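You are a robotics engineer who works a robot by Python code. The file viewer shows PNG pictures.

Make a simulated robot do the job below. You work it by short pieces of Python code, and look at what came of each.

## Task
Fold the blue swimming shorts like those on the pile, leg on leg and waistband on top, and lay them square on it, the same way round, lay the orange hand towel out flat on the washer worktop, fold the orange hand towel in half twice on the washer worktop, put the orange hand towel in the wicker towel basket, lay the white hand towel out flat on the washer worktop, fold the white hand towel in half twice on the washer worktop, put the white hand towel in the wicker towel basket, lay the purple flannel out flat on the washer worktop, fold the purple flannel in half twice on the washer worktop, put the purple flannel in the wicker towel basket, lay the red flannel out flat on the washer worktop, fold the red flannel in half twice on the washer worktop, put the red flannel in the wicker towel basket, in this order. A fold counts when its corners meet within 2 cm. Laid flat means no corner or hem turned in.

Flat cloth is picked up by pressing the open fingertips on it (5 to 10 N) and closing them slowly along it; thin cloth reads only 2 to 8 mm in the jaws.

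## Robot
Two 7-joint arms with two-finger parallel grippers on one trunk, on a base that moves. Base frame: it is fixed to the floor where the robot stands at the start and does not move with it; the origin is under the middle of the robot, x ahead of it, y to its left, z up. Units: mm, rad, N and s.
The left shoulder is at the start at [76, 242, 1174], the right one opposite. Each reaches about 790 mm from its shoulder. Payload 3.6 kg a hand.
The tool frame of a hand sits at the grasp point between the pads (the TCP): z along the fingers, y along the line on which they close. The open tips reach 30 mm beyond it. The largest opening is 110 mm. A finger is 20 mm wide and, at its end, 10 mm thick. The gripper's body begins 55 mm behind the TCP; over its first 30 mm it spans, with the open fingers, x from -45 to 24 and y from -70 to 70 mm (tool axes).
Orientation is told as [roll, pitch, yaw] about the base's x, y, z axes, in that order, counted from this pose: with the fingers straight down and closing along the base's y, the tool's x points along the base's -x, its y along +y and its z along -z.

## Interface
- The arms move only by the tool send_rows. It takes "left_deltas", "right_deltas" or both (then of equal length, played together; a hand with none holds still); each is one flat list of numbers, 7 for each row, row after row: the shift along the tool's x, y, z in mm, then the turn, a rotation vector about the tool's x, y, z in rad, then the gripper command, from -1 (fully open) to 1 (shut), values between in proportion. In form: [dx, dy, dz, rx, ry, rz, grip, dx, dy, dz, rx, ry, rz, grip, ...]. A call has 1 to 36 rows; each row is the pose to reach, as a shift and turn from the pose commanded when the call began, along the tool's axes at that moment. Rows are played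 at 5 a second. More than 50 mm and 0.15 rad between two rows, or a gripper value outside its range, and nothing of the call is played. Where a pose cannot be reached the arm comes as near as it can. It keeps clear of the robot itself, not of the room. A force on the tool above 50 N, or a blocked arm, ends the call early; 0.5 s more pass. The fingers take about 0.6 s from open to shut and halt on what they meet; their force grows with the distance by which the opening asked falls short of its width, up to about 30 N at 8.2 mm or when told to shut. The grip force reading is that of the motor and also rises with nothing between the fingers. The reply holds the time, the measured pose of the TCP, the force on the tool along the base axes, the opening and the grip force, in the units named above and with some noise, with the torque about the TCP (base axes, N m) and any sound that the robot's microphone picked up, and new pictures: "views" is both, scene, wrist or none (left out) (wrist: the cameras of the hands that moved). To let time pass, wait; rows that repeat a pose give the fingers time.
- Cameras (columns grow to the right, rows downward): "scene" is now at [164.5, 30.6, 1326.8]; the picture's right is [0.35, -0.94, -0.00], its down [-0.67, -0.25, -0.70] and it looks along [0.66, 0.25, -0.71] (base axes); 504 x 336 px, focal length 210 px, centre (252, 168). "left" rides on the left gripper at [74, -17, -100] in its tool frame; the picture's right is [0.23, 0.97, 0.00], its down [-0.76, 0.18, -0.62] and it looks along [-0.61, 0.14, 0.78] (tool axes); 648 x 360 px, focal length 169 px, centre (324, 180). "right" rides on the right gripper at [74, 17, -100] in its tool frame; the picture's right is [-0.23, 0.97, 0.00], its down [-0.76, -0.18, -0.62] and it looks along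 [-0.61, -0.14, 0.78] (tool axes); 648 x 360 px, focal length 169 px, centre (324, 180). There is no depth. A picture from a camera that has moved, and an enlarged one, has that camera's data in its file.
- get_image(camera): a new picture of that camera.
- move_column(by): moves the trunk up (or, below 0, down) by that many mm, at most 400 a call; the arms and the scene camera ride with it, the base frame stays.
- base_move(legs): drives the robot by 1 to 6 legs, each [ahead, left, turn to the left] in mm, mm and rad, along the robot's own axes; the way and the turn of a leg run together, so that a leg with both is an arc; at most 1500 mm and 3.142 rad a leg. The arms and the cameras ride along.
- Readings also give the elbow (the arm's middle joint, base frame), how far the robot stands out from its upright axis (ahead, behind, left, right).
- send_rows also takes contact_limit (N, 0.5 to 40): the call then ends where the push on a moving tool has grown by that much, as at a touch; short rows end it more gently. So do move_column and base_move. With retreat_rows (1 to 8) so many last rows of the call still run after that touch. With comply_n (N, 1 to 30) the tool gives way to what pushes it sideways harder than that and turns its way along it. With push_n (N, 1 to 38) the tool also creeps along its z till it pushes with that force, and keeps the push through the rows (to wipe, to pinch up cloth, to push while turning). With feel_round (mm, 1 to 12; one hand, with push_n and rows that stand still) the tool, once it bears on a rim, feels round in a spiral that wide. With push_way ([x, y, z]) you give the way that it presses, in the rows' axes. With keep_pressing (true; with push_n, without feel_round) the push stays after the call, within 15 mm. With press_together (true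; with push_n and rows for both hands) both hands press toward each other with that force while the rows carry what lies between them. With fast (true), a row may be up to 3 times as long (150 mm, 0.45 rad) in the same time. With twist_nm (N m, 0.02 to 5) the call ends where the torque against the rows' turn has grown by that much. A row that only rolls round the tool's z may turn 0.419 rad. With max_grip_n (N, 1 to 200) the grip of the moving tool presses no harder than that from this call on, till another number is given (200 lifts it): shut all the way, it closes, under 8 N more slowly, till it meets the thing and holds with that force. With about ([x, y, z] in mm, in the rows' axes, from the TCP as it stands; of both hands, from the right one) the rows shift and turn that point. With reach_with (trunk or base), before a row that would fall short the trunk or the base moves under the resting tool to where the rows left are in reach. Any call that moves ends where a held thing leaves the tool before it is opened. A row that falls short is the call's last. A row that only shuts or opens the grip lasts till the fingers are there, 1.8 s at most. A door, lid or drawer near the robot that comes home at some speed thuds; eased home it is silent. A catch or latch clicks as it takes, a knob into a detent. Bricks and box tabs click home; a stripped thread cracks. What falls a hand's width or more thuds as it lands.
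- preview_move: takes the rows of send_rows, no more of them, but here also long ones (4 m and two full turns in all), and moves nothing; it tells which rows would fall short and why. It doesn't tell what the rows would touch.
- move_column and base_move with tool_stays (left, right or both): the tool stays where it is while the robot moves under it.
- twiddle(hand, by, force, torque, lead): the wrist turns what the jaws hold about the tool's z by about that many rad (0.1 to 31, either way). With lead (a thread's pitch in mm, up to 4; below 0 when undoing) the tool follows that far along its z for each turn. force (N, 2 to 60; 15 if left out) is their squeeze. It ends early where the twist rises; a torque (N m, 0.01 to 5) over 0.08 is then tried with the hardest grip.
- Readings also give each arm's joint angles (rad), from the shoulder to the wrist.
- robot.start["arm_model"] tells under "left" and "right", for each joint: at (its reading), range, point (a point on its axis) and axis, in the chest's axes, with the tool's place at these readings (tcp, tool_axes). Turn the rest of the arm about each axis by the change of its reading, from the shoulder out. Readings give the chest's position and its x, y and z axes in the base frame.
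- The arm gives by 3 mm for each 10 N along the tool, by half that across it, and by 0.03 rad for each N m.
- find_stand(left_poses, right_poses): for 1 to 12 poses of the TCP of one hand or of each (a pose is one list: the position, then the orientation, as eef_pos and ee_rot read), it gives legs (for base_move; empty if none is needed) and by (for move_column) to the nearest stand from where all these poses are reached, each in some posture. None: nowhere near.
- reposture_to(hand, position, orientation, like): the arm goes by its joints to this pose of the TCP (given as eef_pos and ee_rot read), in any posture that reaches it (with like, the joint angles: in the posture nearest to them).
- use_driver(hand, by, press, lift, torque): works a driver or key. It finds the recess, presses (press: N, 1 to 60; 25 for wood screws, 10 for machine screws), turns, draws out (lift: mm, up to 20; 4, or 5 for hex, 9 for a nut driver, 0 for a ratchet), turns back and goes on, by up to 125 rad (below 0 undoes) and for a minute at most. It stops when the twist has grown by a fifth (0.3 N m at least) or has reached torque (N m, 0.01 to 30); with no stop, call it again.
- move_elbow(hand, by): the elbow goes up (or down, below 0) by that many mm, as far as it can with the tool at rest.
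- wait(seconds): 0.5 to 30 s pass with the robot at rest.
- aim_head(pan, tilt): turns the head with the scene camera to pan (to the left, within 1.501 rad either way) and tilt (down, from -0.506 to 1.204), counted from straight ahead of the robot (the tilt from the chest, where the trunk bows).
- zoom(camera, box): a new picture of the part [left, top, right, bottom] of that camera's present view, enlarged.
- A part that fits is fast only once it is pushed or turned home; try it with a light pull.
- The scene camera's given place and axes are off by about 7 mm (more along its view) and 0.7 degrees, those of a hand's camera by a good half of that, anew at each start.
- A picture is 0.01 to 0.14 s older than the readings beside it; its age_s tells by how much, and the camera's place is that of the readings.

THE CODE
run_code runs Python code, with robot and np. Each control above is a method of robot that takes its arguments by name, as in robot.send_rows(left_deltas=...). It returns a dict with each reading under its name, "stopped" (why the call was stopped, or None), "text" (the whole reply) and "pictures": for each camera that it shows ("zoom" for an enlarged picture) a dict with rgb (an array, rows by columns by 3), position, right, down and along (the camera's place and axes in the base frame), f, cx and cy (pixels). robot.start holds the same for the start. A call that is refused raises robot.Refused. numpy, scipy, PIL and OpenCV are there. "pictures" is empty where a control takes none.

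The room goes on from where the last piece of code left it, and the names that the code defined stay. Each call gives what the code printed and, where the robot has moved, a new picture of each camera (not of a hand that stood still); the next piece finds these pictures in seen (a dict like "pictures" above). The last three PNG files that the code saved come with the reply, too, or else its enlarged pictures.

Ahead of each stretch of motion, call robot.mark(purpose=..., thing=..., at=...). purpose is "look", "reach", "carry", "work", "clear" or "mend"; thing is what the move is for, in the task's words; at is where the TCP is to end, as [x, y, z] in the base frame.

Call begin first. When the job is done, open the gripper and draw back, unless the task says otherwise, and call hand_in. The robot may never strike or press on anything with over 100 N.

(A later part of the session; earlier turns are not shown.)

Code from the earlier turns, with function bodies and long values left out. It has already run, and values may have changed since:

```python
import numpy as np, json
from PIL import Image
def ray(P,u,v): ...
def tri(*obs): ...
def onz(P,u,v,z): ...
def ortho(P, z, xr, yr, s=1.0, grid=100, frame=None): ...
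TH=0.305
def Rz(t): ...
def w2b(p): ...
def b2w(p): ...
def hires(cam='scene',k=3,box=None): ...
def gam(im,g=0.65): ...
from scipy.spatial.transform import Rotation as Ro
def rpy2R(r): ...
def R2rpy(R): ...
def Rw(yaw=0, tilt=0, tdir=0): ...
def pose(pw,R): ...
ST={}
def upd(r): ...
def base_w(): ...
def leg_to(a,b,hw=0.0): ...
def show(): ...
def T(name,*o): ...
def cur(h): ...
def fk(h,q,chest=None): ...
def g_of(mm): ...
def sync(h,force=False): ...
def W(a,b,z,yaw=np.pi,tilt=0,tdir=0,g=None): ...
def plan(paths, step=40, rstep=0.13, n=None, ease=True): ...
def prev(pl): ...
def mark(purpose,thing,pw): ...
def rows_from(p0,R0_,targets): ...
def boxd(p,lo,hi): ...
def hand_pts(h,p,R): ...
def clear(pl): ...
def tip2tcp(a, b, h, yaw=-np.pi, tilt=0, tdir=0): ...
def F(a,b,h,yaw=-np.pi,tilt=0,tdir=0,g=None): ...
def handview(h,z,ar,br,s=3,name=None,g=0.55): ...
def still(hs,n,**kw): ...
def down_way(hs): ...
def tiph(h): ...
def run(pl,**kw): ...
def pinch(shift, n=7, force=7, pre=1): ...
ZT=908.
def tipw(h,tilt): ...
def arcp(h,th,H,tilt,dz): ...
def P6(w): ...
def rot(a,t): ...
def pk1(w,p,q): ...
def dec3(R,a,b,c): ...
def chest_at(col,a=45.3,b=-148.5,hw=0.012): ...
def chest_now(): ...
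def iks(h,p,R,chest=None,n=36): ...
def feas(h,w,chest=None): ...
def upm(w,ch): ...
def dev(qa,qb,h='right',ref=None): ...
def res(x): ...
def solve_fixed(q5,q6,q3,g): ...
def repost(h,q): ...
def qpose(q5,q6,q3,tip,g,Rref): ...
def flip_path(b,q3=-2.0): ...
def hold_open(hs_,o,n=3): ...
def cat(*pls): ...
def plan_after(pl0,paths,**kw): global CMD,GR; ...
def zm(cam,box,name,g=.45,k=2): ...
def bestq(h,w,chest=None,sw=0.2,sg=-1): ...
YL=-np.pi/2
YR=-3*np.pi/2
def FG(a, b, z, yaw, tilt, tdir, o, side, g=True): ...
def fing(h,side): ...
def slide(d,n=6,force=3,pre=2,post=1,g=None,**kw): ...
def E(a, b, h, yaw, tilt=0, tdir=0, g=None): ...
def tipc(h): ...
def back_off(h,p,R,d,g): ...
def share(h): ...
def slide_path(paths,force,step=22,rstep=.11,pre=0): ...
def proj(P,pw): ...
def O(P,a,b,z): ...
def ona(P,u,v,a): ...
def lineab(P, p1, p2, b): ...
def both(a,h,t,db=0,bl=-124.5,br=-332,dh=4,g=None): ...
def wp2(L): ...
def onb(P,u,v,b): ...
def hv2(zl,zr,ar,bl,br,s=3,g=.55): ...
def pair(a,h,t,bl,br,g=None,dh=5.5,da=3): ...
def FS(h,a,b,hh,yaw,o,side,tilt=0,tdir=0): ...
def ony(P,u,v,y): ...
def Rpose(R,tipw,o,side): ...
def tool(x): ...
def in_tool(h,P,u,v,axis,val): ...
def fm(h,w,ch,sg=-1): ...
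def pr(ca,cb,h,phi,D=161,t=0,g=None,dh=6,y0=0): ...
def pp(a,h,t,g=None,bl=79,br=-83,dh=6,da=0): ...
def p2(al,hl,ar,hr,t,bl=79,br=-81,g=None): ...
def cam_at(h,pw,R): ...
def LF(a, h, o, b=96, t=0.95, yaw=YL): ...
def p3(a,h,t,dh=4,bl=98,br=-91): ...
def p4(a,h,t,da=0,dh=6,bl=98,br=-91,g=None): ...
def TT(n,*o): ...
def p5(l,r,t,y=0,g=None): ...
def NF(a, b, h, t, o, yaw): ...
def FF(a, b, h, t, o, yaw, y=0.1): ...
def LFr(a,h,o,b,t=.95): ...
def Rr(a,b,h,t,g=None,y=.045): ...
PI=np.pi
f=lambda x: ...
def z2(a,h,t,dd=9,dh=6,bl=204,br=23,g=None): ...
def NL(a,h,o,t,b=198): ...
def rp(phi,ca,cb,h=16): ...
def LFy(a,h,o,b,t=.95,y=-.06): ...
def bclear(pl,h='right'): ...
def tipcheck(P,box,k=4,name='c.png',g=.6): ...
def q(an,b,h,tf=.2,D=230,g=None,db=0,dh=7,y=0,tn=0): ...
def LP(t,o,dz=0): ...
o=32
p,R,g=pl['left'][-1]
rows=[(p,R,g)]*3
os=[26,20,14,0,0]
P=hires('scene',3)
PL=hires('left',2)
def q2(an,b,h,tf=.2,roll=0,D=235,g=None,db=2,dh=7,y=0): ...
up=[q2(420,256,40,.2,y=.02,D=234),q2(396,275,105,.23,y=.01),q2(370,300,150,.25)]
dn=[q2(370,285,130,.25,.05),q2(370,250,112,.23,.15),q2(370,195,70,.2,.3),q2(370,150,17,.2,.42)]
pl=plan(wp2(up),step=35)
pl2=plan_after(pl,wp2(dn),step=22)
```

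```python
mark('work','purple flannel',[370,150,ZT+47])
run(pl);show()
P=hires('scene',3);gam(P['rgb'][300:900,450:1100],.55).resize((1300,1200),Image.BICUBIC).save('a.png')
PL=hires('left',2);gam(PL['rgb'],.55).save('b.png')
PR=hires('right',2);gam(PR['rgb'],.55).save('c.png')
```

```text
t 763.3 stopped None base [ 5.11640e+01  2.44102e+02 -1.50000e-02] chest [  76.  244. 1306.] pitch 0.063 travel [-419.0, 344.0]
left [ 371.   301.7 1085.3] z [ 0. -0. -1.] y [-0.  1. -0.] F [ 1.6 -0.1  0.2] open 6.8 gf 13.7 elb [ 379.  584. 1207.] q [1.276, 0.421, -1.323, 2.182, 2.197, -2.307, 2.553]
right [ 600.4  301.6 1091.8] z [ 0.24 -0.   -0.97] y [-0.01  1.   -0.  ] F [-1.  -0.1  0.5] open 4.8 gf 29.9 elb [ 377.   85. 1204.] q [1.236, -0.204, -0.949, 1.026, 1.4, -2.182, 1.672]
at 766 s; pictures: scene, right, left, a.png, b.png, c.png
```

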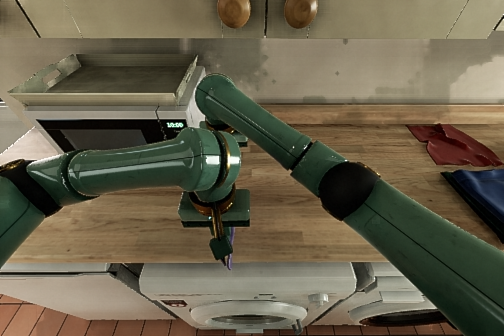

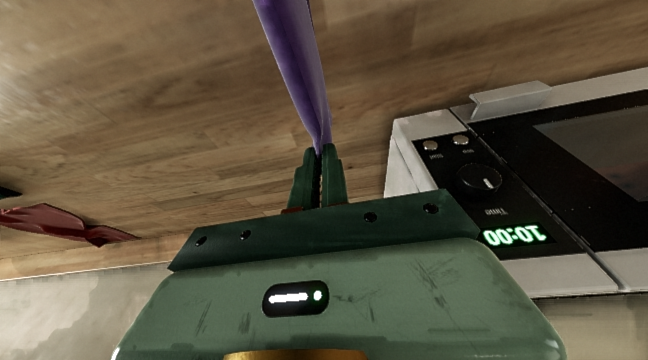

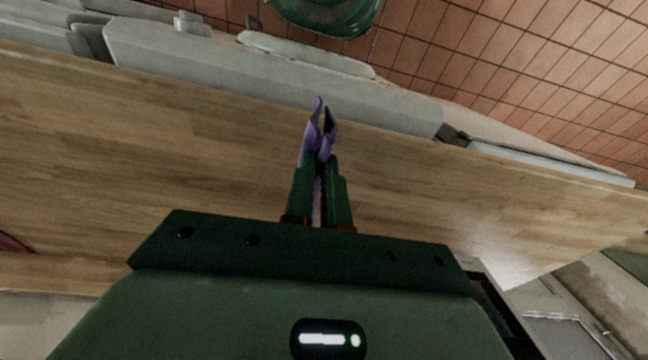

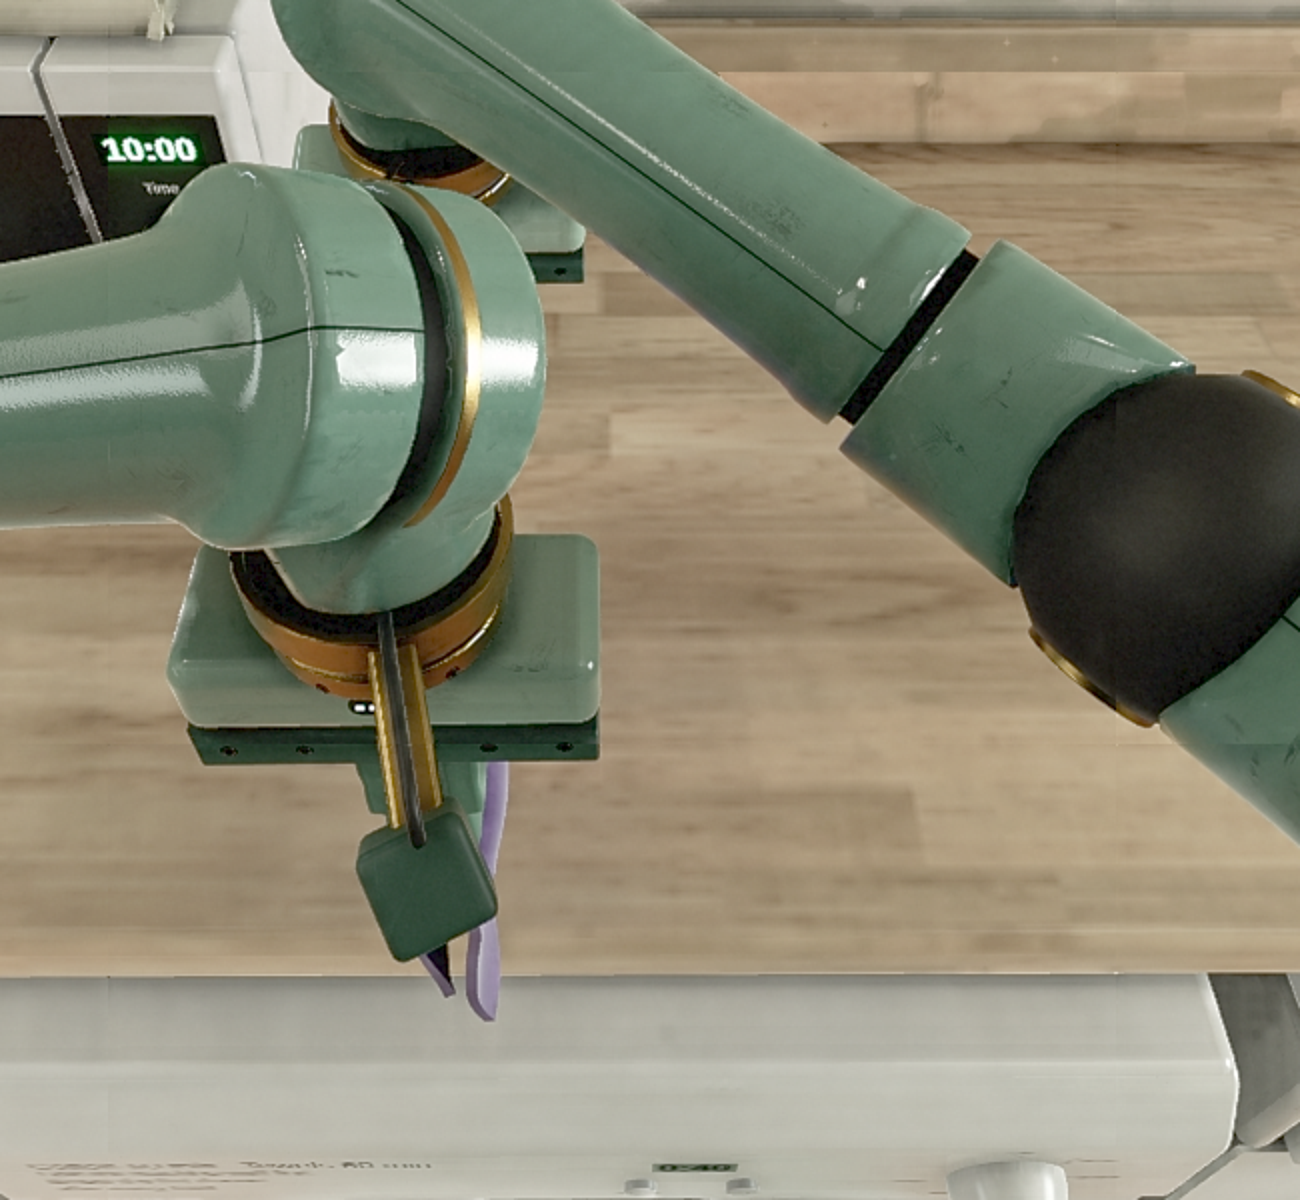

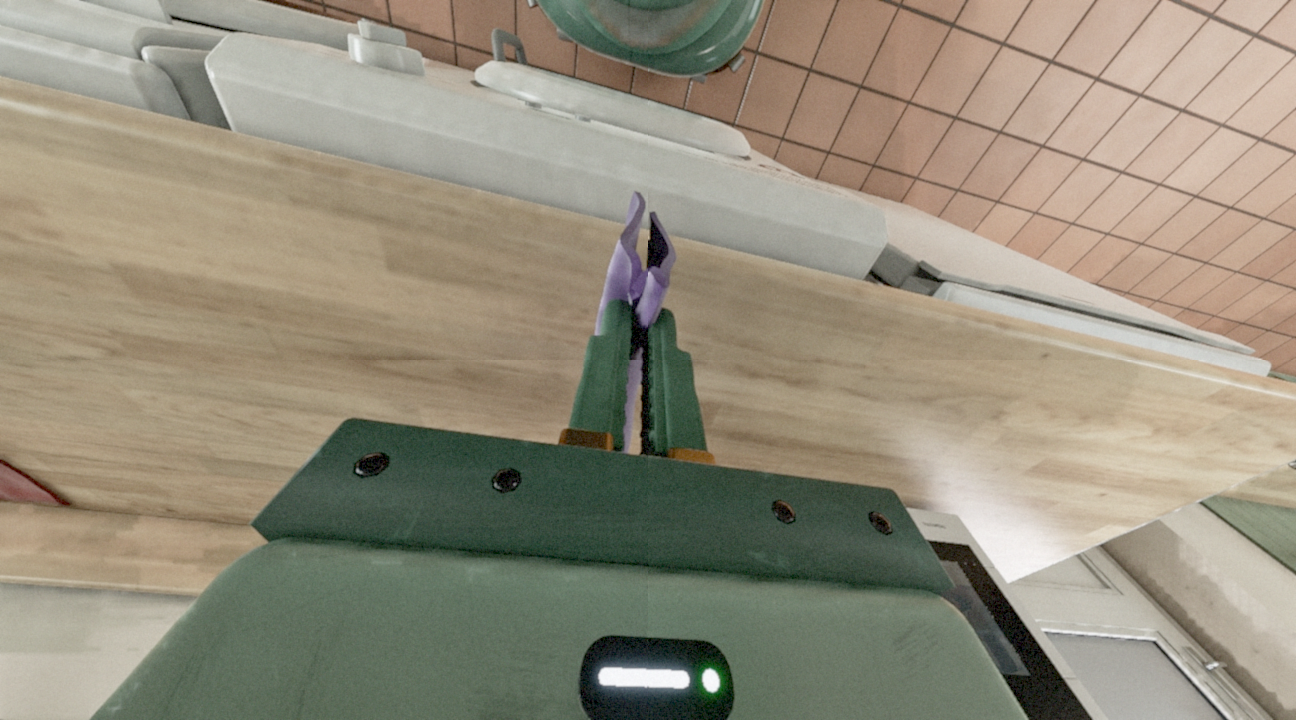

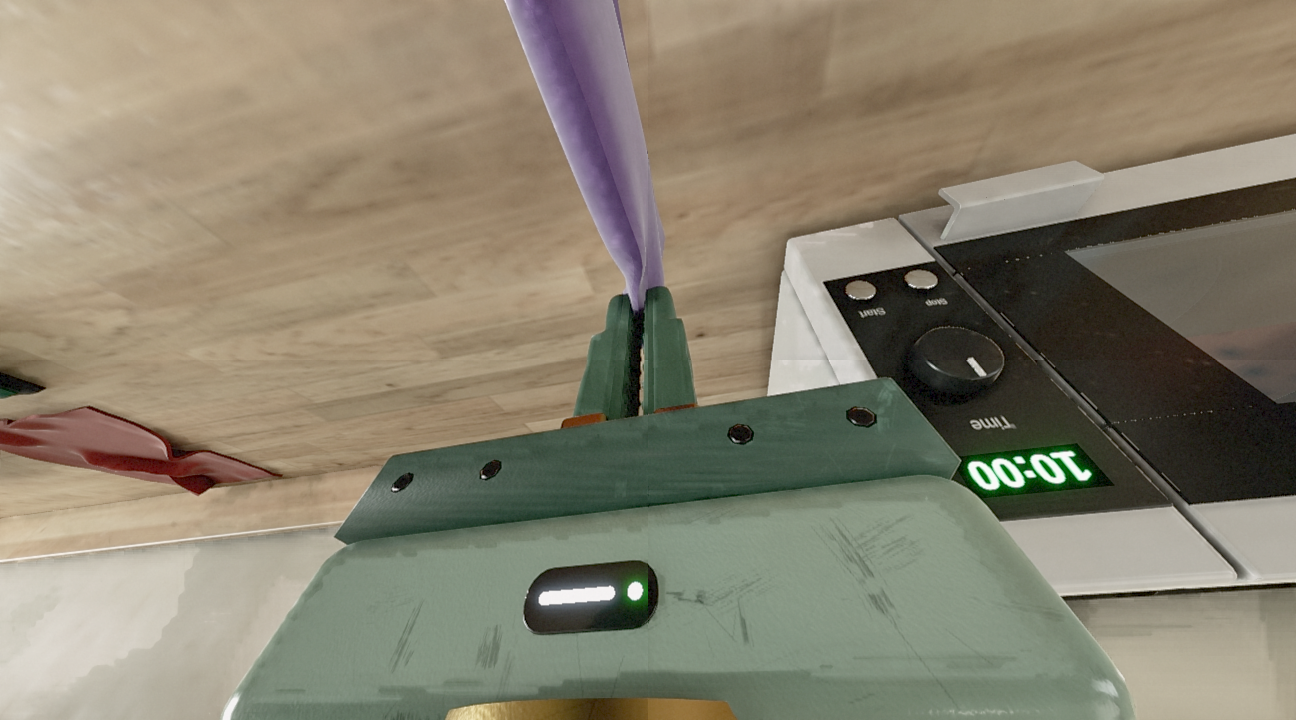

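```python
TT('near right',(P,697,810),(PL,638,192));TT('near left',(P,676.5,797),(PL,652,212))
print(tipc('left'),tipc('right'))
```

```text
near right [353.7 288.7  17.8] [0.6 0.6]
near left [359.2 302.1  34.1] [1.5 1.5]
[371.  301.6 147.3] [607.5 301.6 154.7]
at 766 s; pictures: none, as the robot has not moved
```

```python
dn=[q2(370,280,143,.25,.04),q2(370,248,125,.23,.14),q2(370,195,78,.2,.3),q2(370,138,19,.2,.42)]
pl=plan(wp2(dn),step=22)
if prev(pl) and clear(pl): run(pl)
show();print(tipc('left'),tipc('right'))
P=hires('scene',3);gam(ortho(P,ZT+5,(330,680),(60,340),s=3,grid=50,frame=w2b),.55).save('a.png')
PL=hires('left',2);gam(PL['rgb'],.55).save('b.png')
PR=hires('right',2);gam(PR['rgb'],.55).save('c.png')
```

```text
12 rows: every row is in reach
clearances {('right', 'knobs'): 54, 'hands': 47}
t 768.4 stopped None base [ 5.11940e+01  2.44197e+02 -1.50000e-02] chest [  76.  244. 1305.] pitch 0.063 travel [-419.0, 344.0]
left [369.  125.5 954.3] z [-0.    0.41 -0.91] y [0.   0.91 0.41] F [ 1.  -0.5  0.3] open 6.7 gf 14.0 elb [ 340.  332. 1175.] q [1.155, -0.408, -1.682, 1.089, 2.037, -2.384, 2.456]
right [598.  128.3 959.5] z [ 0.2   0.41 -0.89] y [-0.04  0.91  0.41] F [-0.5 -0.   0.7] open 4.7 gf 30.4 elb [ 305.  -80. 1089.] q [0.766, 0.316, -0.66, 1.374, 1.396, -1.667, 1.051]
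[369.  137.7  18.9] [604.1 140.6  24.8]
at 769 s; pictures: scene, right, left, a.png, b.png, c.png
```

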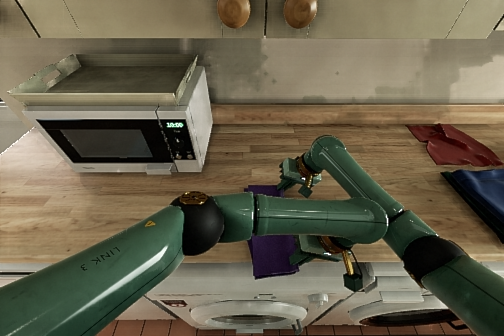

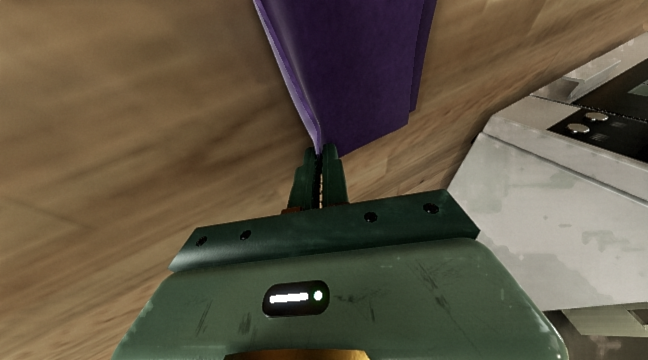

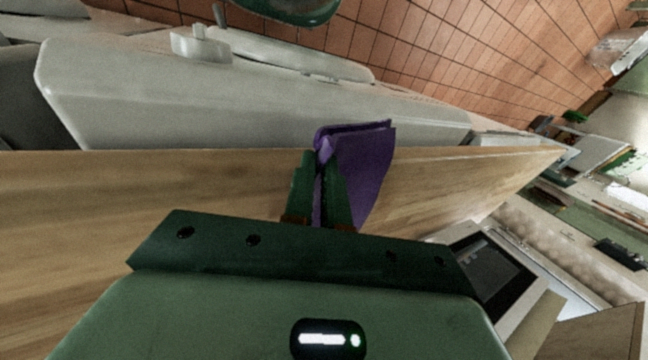

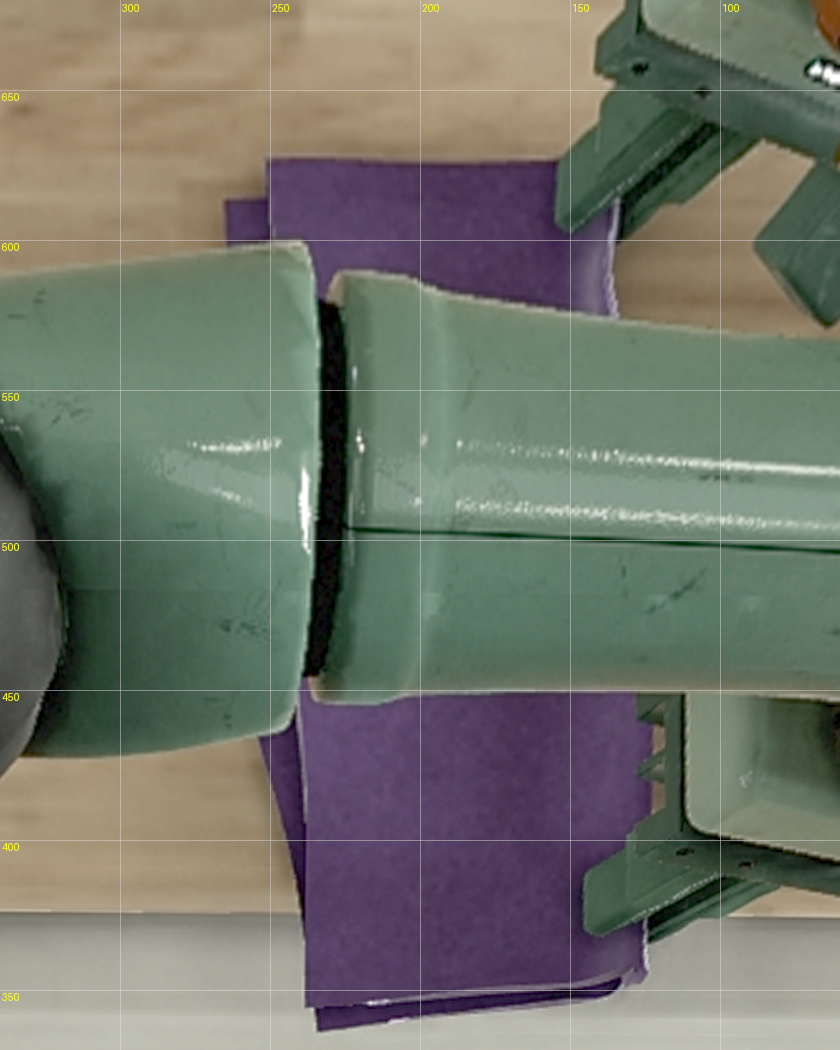

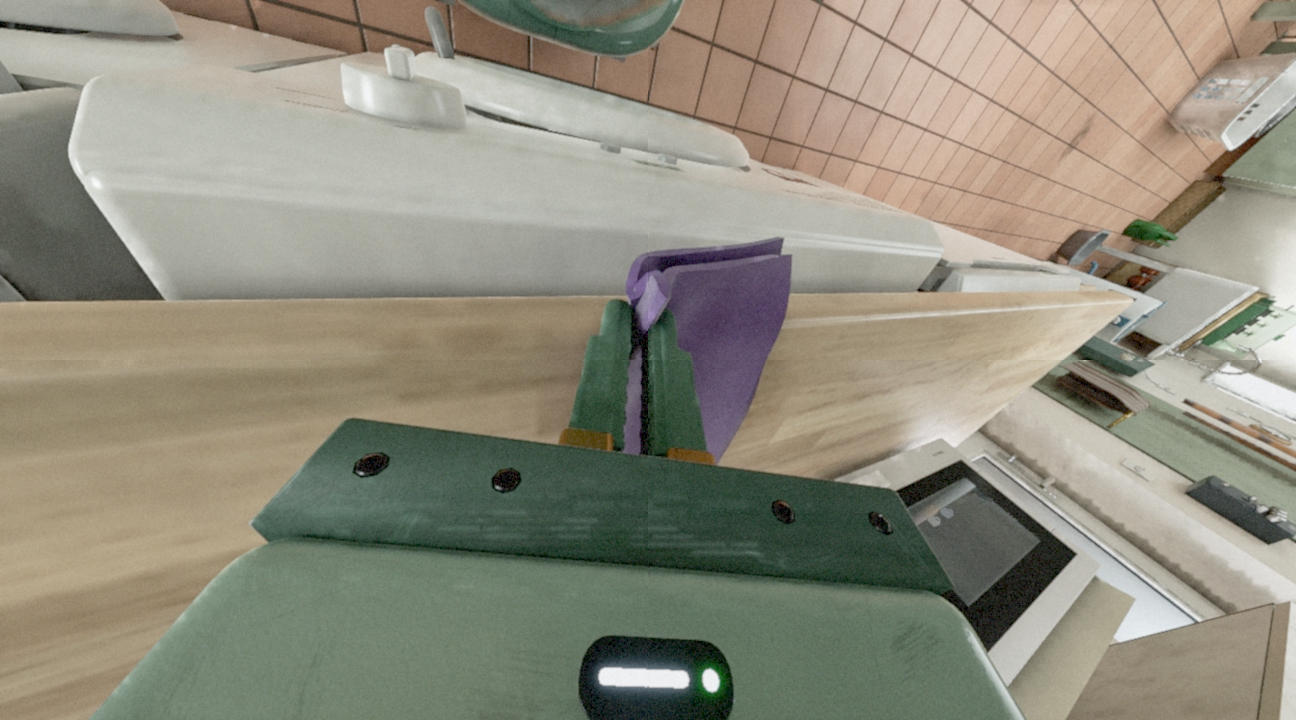

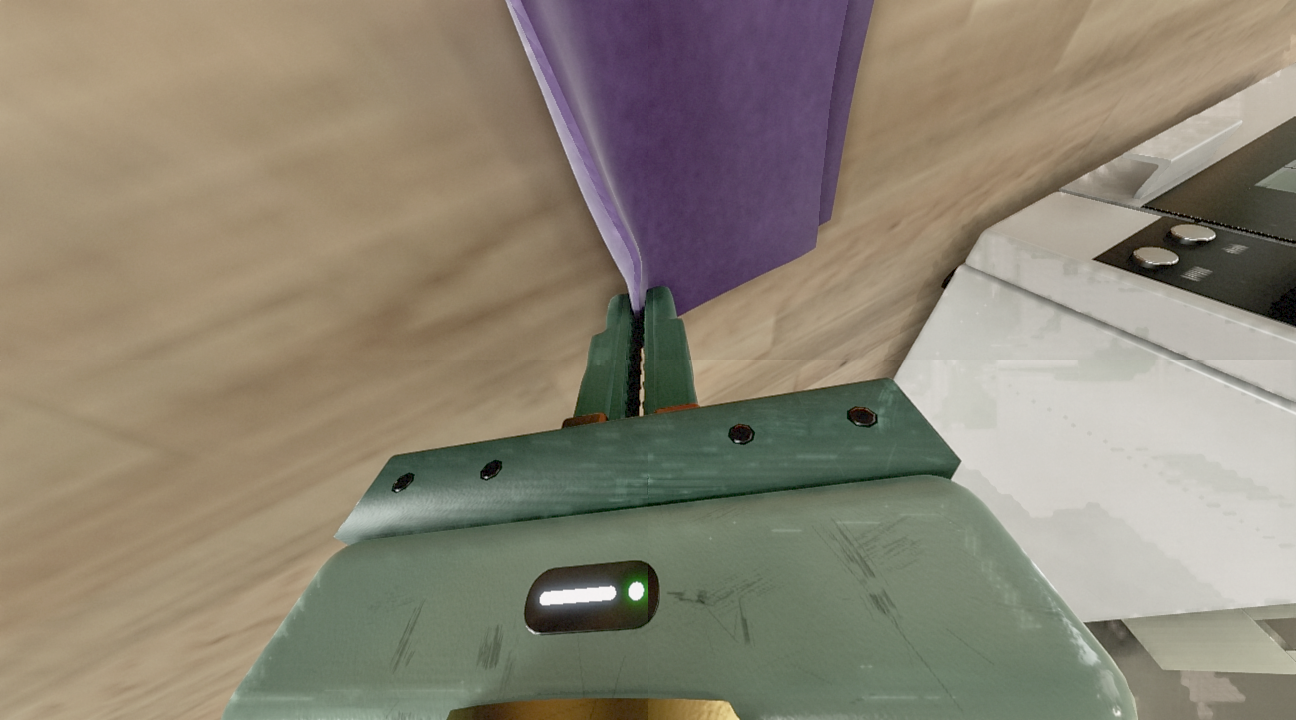

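```python
rel=[q2(370,131,20,.2,.42,g=28),q2(370,104,28,.2,.42,g=40),q2(366,92,70,.2,.3,g=40)]
pl=plan(wp2(rel),step=18)
pl2=plan_after(pl,{'left':[E(335,190,110,-.7,.3,0,55),E(305,300,100,YL,.65,0,80)],'right':[E(612,135,100,-2*PI+.8,.3,0,20),E(628,190,70,YR,.32,0,0)]},step=40,rstep=.14)
prev(pl2);clear(pl2)
```

```text
21 rows: left hand would fall short: row 1, 2, 3, 4, 5, 6, 7, 11, 12, 13, 14, 15, 16, 17, 18, 19, 20, 21 (row 1: joint 2 at its end (1 is at the shoulder); short by 9.0 mm and 0.0 rad; the last pose is in reach with the trunk moved by 250.0 mm; with reach_with the robot looks for a place from which the rows are in reach)
clearances {'hands': 52}
at 769 s; pictures: scene
```

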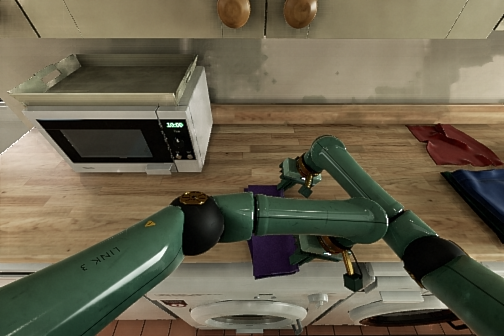

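```python
def q3(bl,hl,rl,br,hr,rr,g): return q2(370,bl,hl,.2,rl,g=g)[0],q2(370,br,hr,.2,rr,g=g)[1]
rel=[q3(132,20,.36,132,20,.42,28),q3(112,28,.24,106,28,.42,40),q3(108,70,.12,95,70,.3,40)]
pl=plan(wp2(rel),step=18);prev(pl)
for endL in [E(330,330,100,YL,.3,0,80),E(330,330,100,YL,.2,0,80),E(320,380,90,YL,.4,0,80)]:
    pl2=plan_after(pl,{'left':[E(350,200,110,-.7,.1,0,55),endL],'right':[E(612,135,100,-2*PI+.8,.3,0,20),E(628,190,70,YR,.32,0,0)]},step=40,rstep=.14)
    prev(pl2);clear(pl2)
```

```text
6 rows: every row is in reach
21 rows: every row is in reach
clearances {'hands': 51}
21 rows: every row is in reach
clearances {'hands': 51}
21 rows: left hand would fall short: row 18, 19, 20, 21 (row 18: the arm would meet the robot's body; short by 6.0 mm and 0.035 rad; the last pose is in reach with the trunk moved by 100.0 mm; with reach_with the robot looks for a place from which the rows are in reach)
clearances {'hands': 51}
at 769 s; pictures: scene
```

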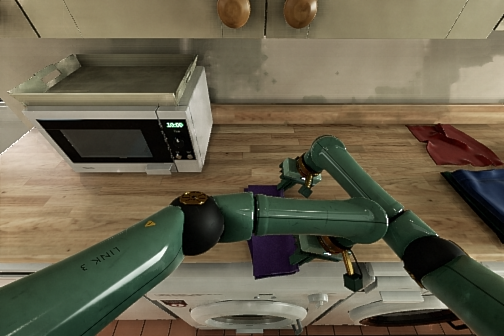

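```python
pl2=plan_after(pl,{'left':[E(350,200,110,-.7,.1,0,55),E(330,330,100,YL,.3,0,80)],'right':[E(612,115,95,-2*PI+.8,.3,0,20),E(628,165,70,YR,.32,0,0)]},step=40,rstep=.14)
mark('clear','purple flannel',[330,330,ZT+130])
if prev(pl2) and clear(pl2): run(pl2,max_grip_n=200)
show()
P=hires('scene',3);gam(ortho(P,ZT+5,(330,680),(60,340),s=3,grid=50,frame=w2b),.55).save('a.png')
PL=hires('left',2);gam(PL['rgb'],.55).save('b.png')
PR=hires('right',2);gam(PR['rgb'],.55).save('c.png')
```

```text
21 rows: every row is in reach
clearances {'hands': 51}
t 773.3 stopped None base [ 5.11940e+01  2.44197e+02 -1.50000e-02] chest [  76.  244. 1305.] pitch 0.063 travel [-419.0, 344.0]
left [ 320.3  330.1 1036.8] z [ 0.29  0.   -0.96] y [ 0.96 -0.01  0.29] F [ 0.7 -0.5  0.3] open 80.5 gf 0.1 elb [ 356.  600. 1167.] q [1.141, 0.476, -1.552, 2.51, 1.799, -2.454, 1.286]
right [ 618.1  165.7 1005.5] z [ 0.32  0.   -0.95] y [-0.95  0.   -0.32] F [ 0.4 -0.1  0.4] open 0.0 gf 23.2 elb [ 360.  -43. 1147.] q [1.054, 0.213, -1.035, 1.339, 1.279, -1.895, -0.094]
at 773 s; pictures: scene, right, left, a.png, b.png, c.png
```

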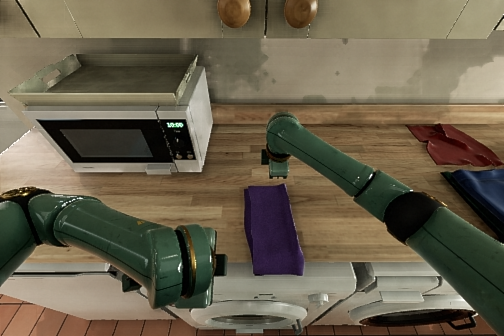

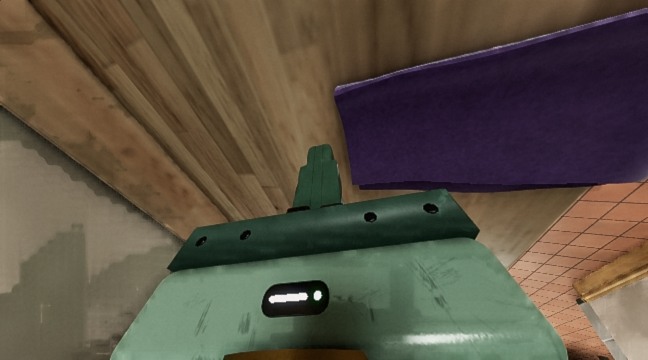

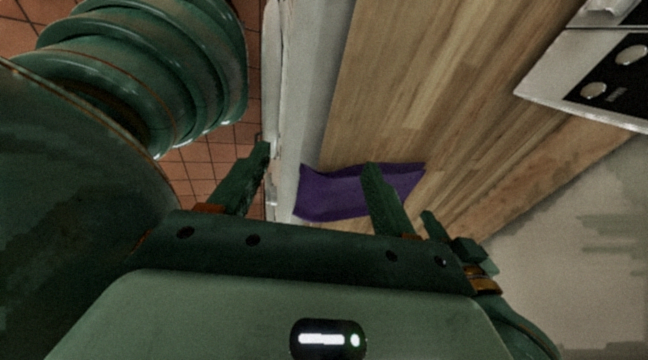

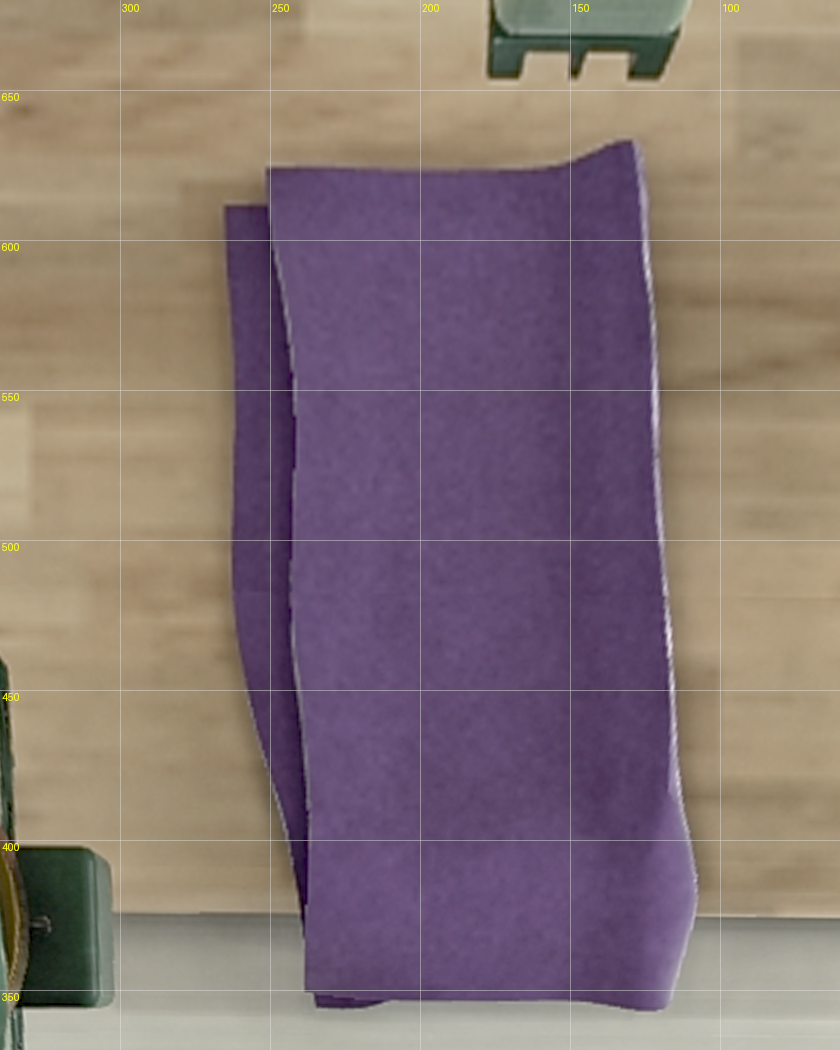

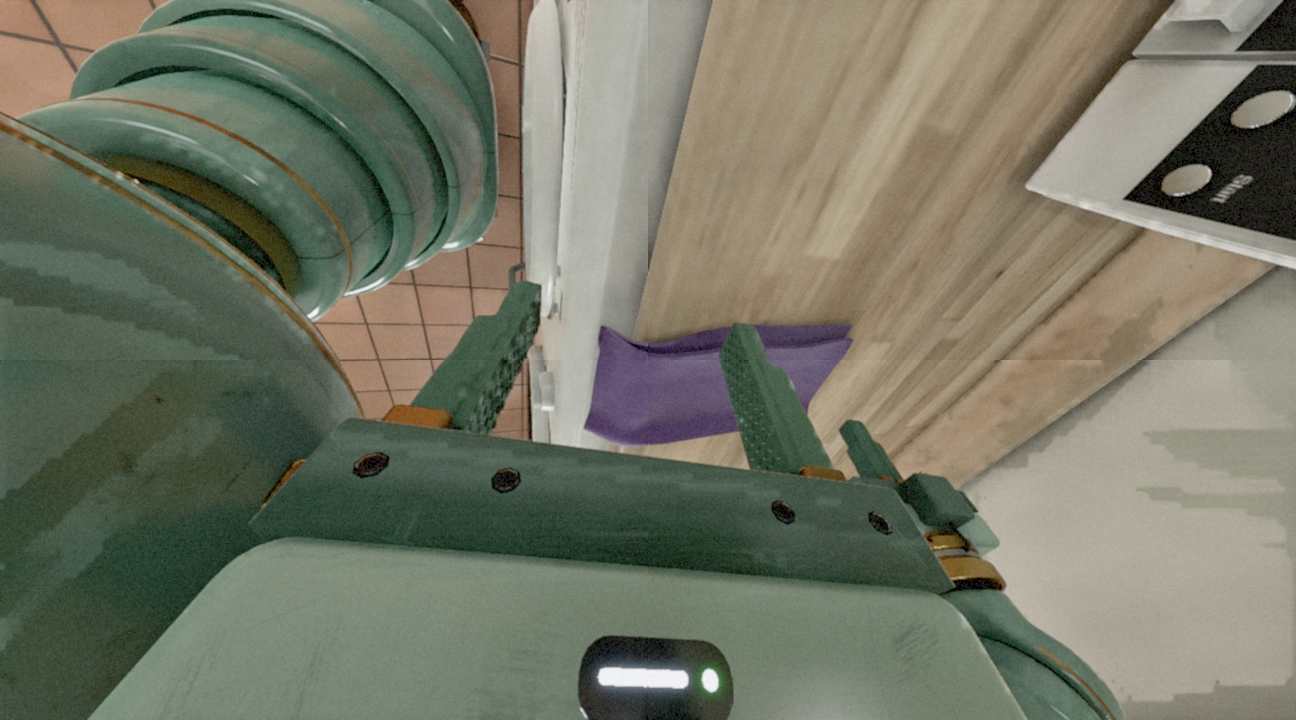

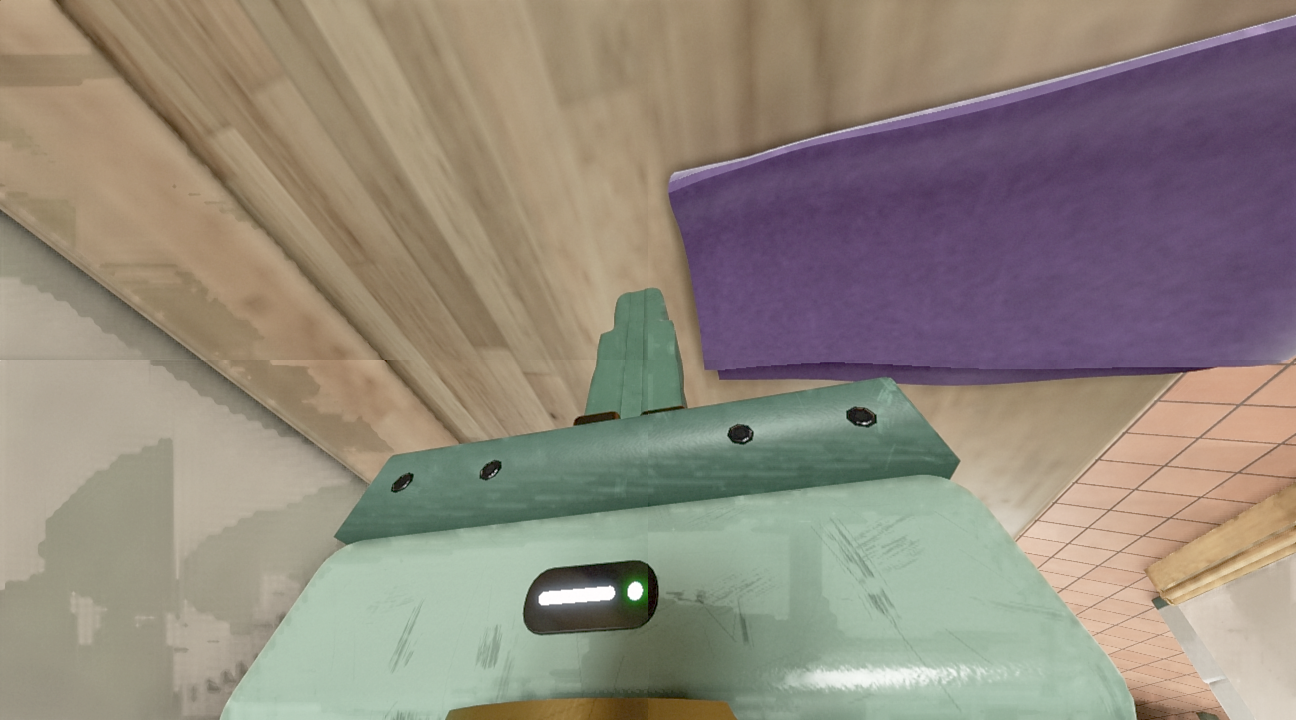

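```python
Z=zm('left',[280,150,340,230],'a.png',g=.55,k=2)
def sp(a,b,z=5): return (P,*proj(P,[a,b,ZT+z]))
TT('near hem corner top',sp(349.5,238),(PL,602,326));TT('near fold',sp(343,120),(PL,586,428))
TT('far top',sp(624,251),(PL,852,338),(PR,704,368));TT('far bottom',sp(611.5,265),(PL,852,324),(PR,720,379))
TT('far top',sp(624,251),(PR,704,368));TT('far bottom',sp(611.5,265),(PR,720,379));TT('far fold',sp(633,130),(PR,669,178))
```

```text
near hem corner top [350.3 238.  -17.5] [5.9 5.9]
near fold [343.8 118.   -4.4] [2. 2.]
far top [622.2 249.3   7.5] [1.7 6.  5.2]
far bottom [613.5 264.    2.9] [1.1 5.2 4.8]
far top [624.7 251.9   7.5] [2.3 2.3]
far bottom [615.4 266.1   3.5] [2.2 2.2]
far fold [629.5 129.1   7.2] [2.1 2.1]
at 773 s; pictures: a.png
```

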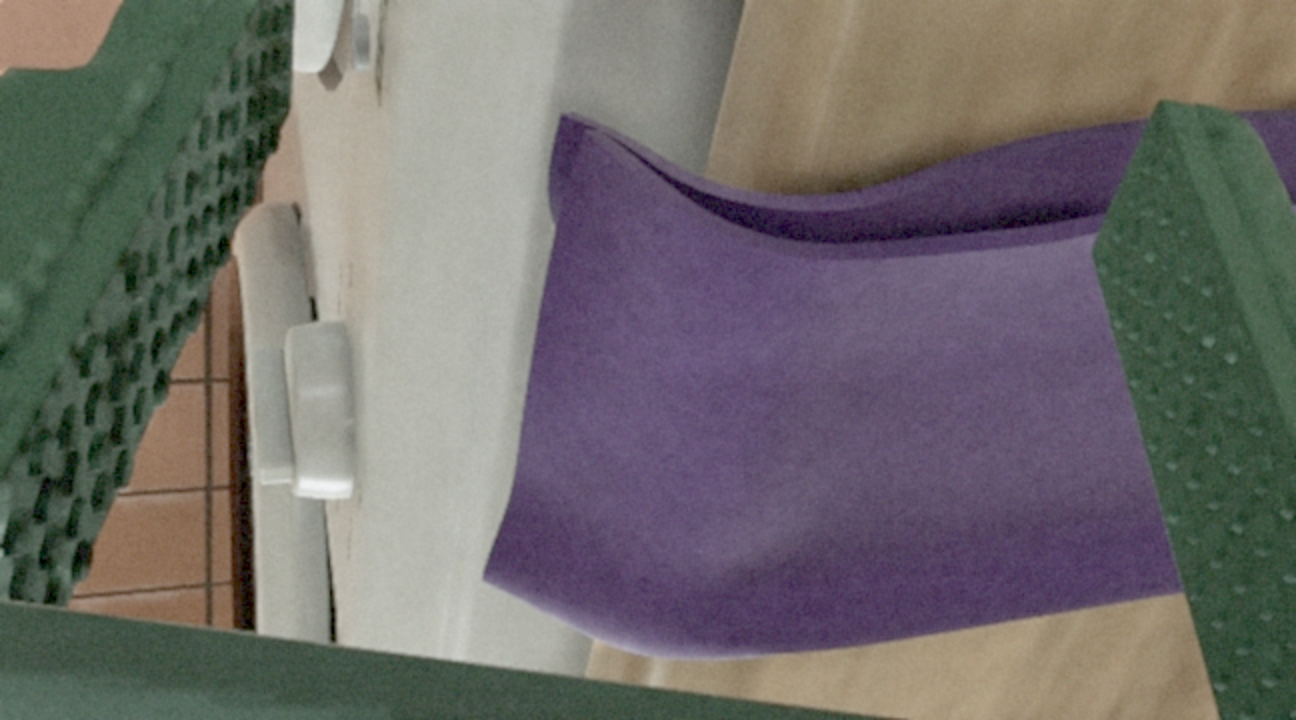

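```python
def Ry_(s): return Ro.from_rotvec([0,s,0]).as_matrix()
def S(a,b,h,t,yaw,s=-.15,g=None):
    R=Rw(yaw,t,0)@Ry_(s);zw=Rz(-TH)@R[:,2]
    return dict(p=np.array([a,b,ZT+h])-30*zw,R=R,g=None if g is None else g_of(g))
def LS(a,h,o,b,yaw,t=.95,s=-.15): return S(a+o/2*np.cos(t),b,h+o/2*np.sin(t),t,yaw,s,o)
mark('reach','purple flannel',[385,226,ZT+10])
upd(robot.move_column(by=120))
for h in('left','right'): sync(h,True)
show()
BL,BR=226,130
app={'left':[S(335,310,150,.55,YL,-.06,85),LS(315,0,90,250,YL,.88,-.13),LS(322,-38,90,BL,YL)],
     'right':[S(480,135,170,.55,YR,-.06,45),LS(320,35,90,115,YR,.88,-.13),LS(322,-30,90,BR,YR)]}
pl=plan(app,step=42,rstep=.14);prev(pl);clear(pl)
pl2=plan_after(pl,{'left':[LS(350,-48,90,BL,YL),LS(376,-47,90,BL,YL)],'right':[LS(350,-40,90,BR,YR),LS(374,-36,90,BR,YR)]},step=20);prev(pl2);clear(pl2)
```

```text
t 775.3 stopped None base [ 5.11940e+01  2.44197e+02 -1.50000e-02] chest [  60.  244. 1426.] pitch 0.018 travel [-539.0, 224.0]
left [ 321.   329.6 1156.1] z [ 0.29  0.   -0.96] y [ 0.96 -0.    0.29] F [ 0.3 -0.3  0.4] open 80.5 gf 0.1 elb [ 380.  581. 1422.] q [1.613, 0.407, -1.979, 2.463, 1.559, -1.763, 1.122]
right [ 617.9  165.2 1124.6] z [ 0.32  0.   -0.95] y [-0.95  0.   -0.32] F [ 0.5 -0.3  0.8] open 0.0 gf 22.6 elb [ 345.  -29. 1268.] q [1.005, 0.168, -0.983, 1.246, 1.227, -1.868, -0.175]
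12 rows: left hand would fall short: row 2, 3, 4, 5, 6, 7, 8, 9, 10, 11, 12 (row 2: the arm would meet the robot's body; short by 7.0 mm and 0.035 rad; another posture of the arm reaches the last pose; with reach_with the robot looks for a place from which the rows are in reach)
clearances {('right', 'knobs'): 60, 'hands': 15}
17 rows: left hand would fall short: row 2, 3, 4, 5, 6, 7, 8, 9, 10, 11, 12, 13, 14, 15, 16, 17 (row 2: the arm would meet the robot's body; short by 7.0 mm and 0.035 rad; another posture of the arm reaches the last pose; with reach_with the robot looks for a place from which the rows are in reach)
clearances {('right', 'knobs'): 60, 'hands': 15}
at 775 s; pictures: scene, right, left
```

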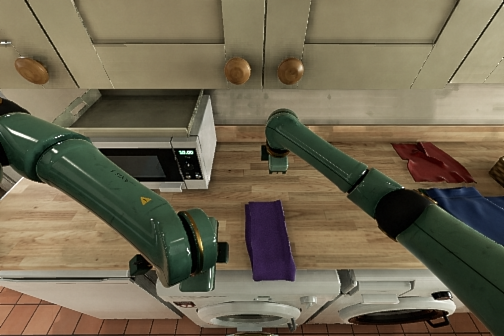

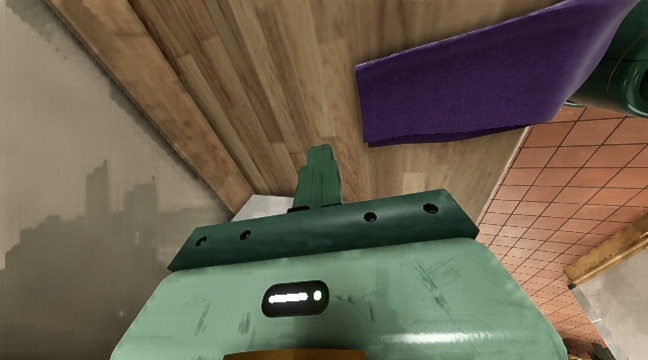

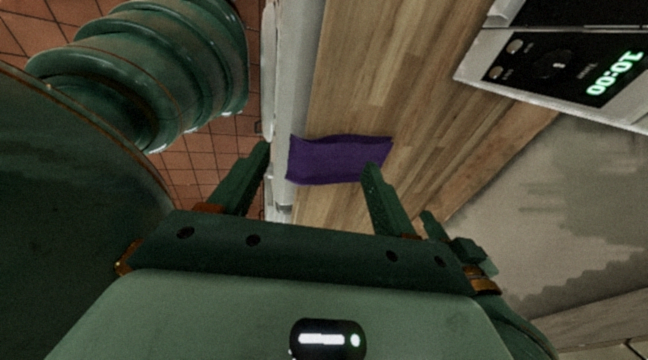

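```python
RW=[S(500,135,170,.45,YR,-.04,35),S(385,115,110,.7,YR,-.1,70),LS(322,15,90,120,YR,.9,-.14),LS(322,-30,90,BR,YR)]
for LW in ([S(355,320,150,.3,YL,-.04,85),S(365,280,80,.55,YL,-.1,90),LS(325,0,90,245,YL,.8,-.14),LS(322,-38,90,BL,YL)],
           [S(375,310,160,.3,YL,-.04,85),S(385,270,90,.55,YL,-.1,90),LS(330,5,90,240,YL,.8,-.14),LS(328,-38,90,BL,YL)],
           [S(375,310,160,.3,YL,0,85),S(385,270,90,.55,YL,0,90),LS(330,5,90,240,YL,.8,0),LS(328,-38,90,BL,YL,.95,0)]):
    pl=plan({'left':LW,'right':RW},step=42,rstep=.14);prev(pl);clear(pl)
```

```text
11 rows: every row is in reach
clearances {('right', 'knobs'): 59, 'hands': 15}
11 rows: every row is in reach
clearances {('right', 'knobs'): 59, 'hands': 15}
11 rows: every row is in reach
clearances {('right', 'knobs'): 59, 'hands': 0}
at 775 s; pictures: scene
```

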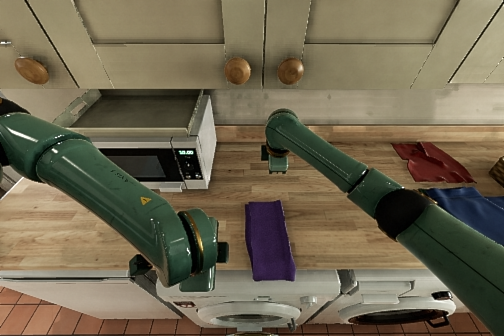

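```python
LW=[S(355,320,150,.3,YL,-.04,85),S(365,280,80,.55,YL,-.1,90),LS(325,0,90,245,YL,.8,-.14),LS(325,-40,90,BL,YL)]
RW=[S(500,135,170,.45,YR,-.04,35),S(385,115,110,.7,YR,-.1,70),LS(318,15,90,120,YR,.9,-.14),LS(320,-30,90,BR,YR)]
pl=plan({'left':LW,'right':RW},step=42,rstep=.14)
pl=plan_after(pl,{'left':[LS(348,-49,90,BL,YL),LS(375,-47,90,BL,YL)],'right':[LS(346,-40,90,BR,YR),LS(373,-36,90,BR,YR)]},step=20)
def zz(a,h,t,dd=0,dh=6,g=None,s=-.15,bl=None,br=None): return S(a+dd*np.sin(t),BL if bl is None else bl,h-dd*np.cos(t),t,YL,s,g),S(a,BR if br is None else br,h+dh,t,YR,s,g)
test=plan_after(pl,wp2([zz(375,10,.95,g=0),zz(395,90,.8),zz(402,190,.6),zz(402,275,.5),zz(438,239,.5),zz(530,189,.6),zz(592,110,.76),zz(532,78,.86),zz(497,21,.95)]),step=48)
prev(test);clear(test)
if prev(pl) and clear(pl): run(pl)
show()
P=hires('scene',3);gam(P['rgb'][500:1008,550:1100],.55).resize((1100,1016),Image.BICUBIC).save('a.png')
PL=hires('left',2);gam(PL['rgb'],.55).save('b.png')
PR=hires('right',2);gam(PR['rgb'],.55).save('c.png')
```

```text
36 rows: every row is in reach
clearances {('left', 'top'): 5, ('right', 'knobs'): 59, ('right', 'top'): 11, 'hands': 14}
16 rows: every row is in reach
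clearances {('right', 'knobs'): 59, 'hands': 15}
t 779.0 stopped None base [ 5.11940e+01  2.44197e+02 -1.50000e-02] chest [  59.  244. 1426.] pitch 0.017 travel [-539.0, 224.0]
left [376.6 230.9 915.4] z [ 0.8  -0.15 -0.58] y [0.58 0.   0.81] F [0.3 0.1 0.1] open 89.5 gf 0.0 elb [ 291.  485. 1193.] q [0.803, 0.084, -2.189, 1.485, 0.243, -1.681, 1.166]
right [375.3 125.9 926. ] z [ 0.81  0.15 -0.57] y [-0.58  0.   -0.82] F [ 0.2 -0.2  0.5] open 89.9 gf 0.1 elb [ 155. -152. 1165.] q [0.307, 0.604, -1.487, 1.756, -0.372, -1.22, 0.548]
at 779 s; pictures: scene, right, left, a.png, b.png, c.png
```

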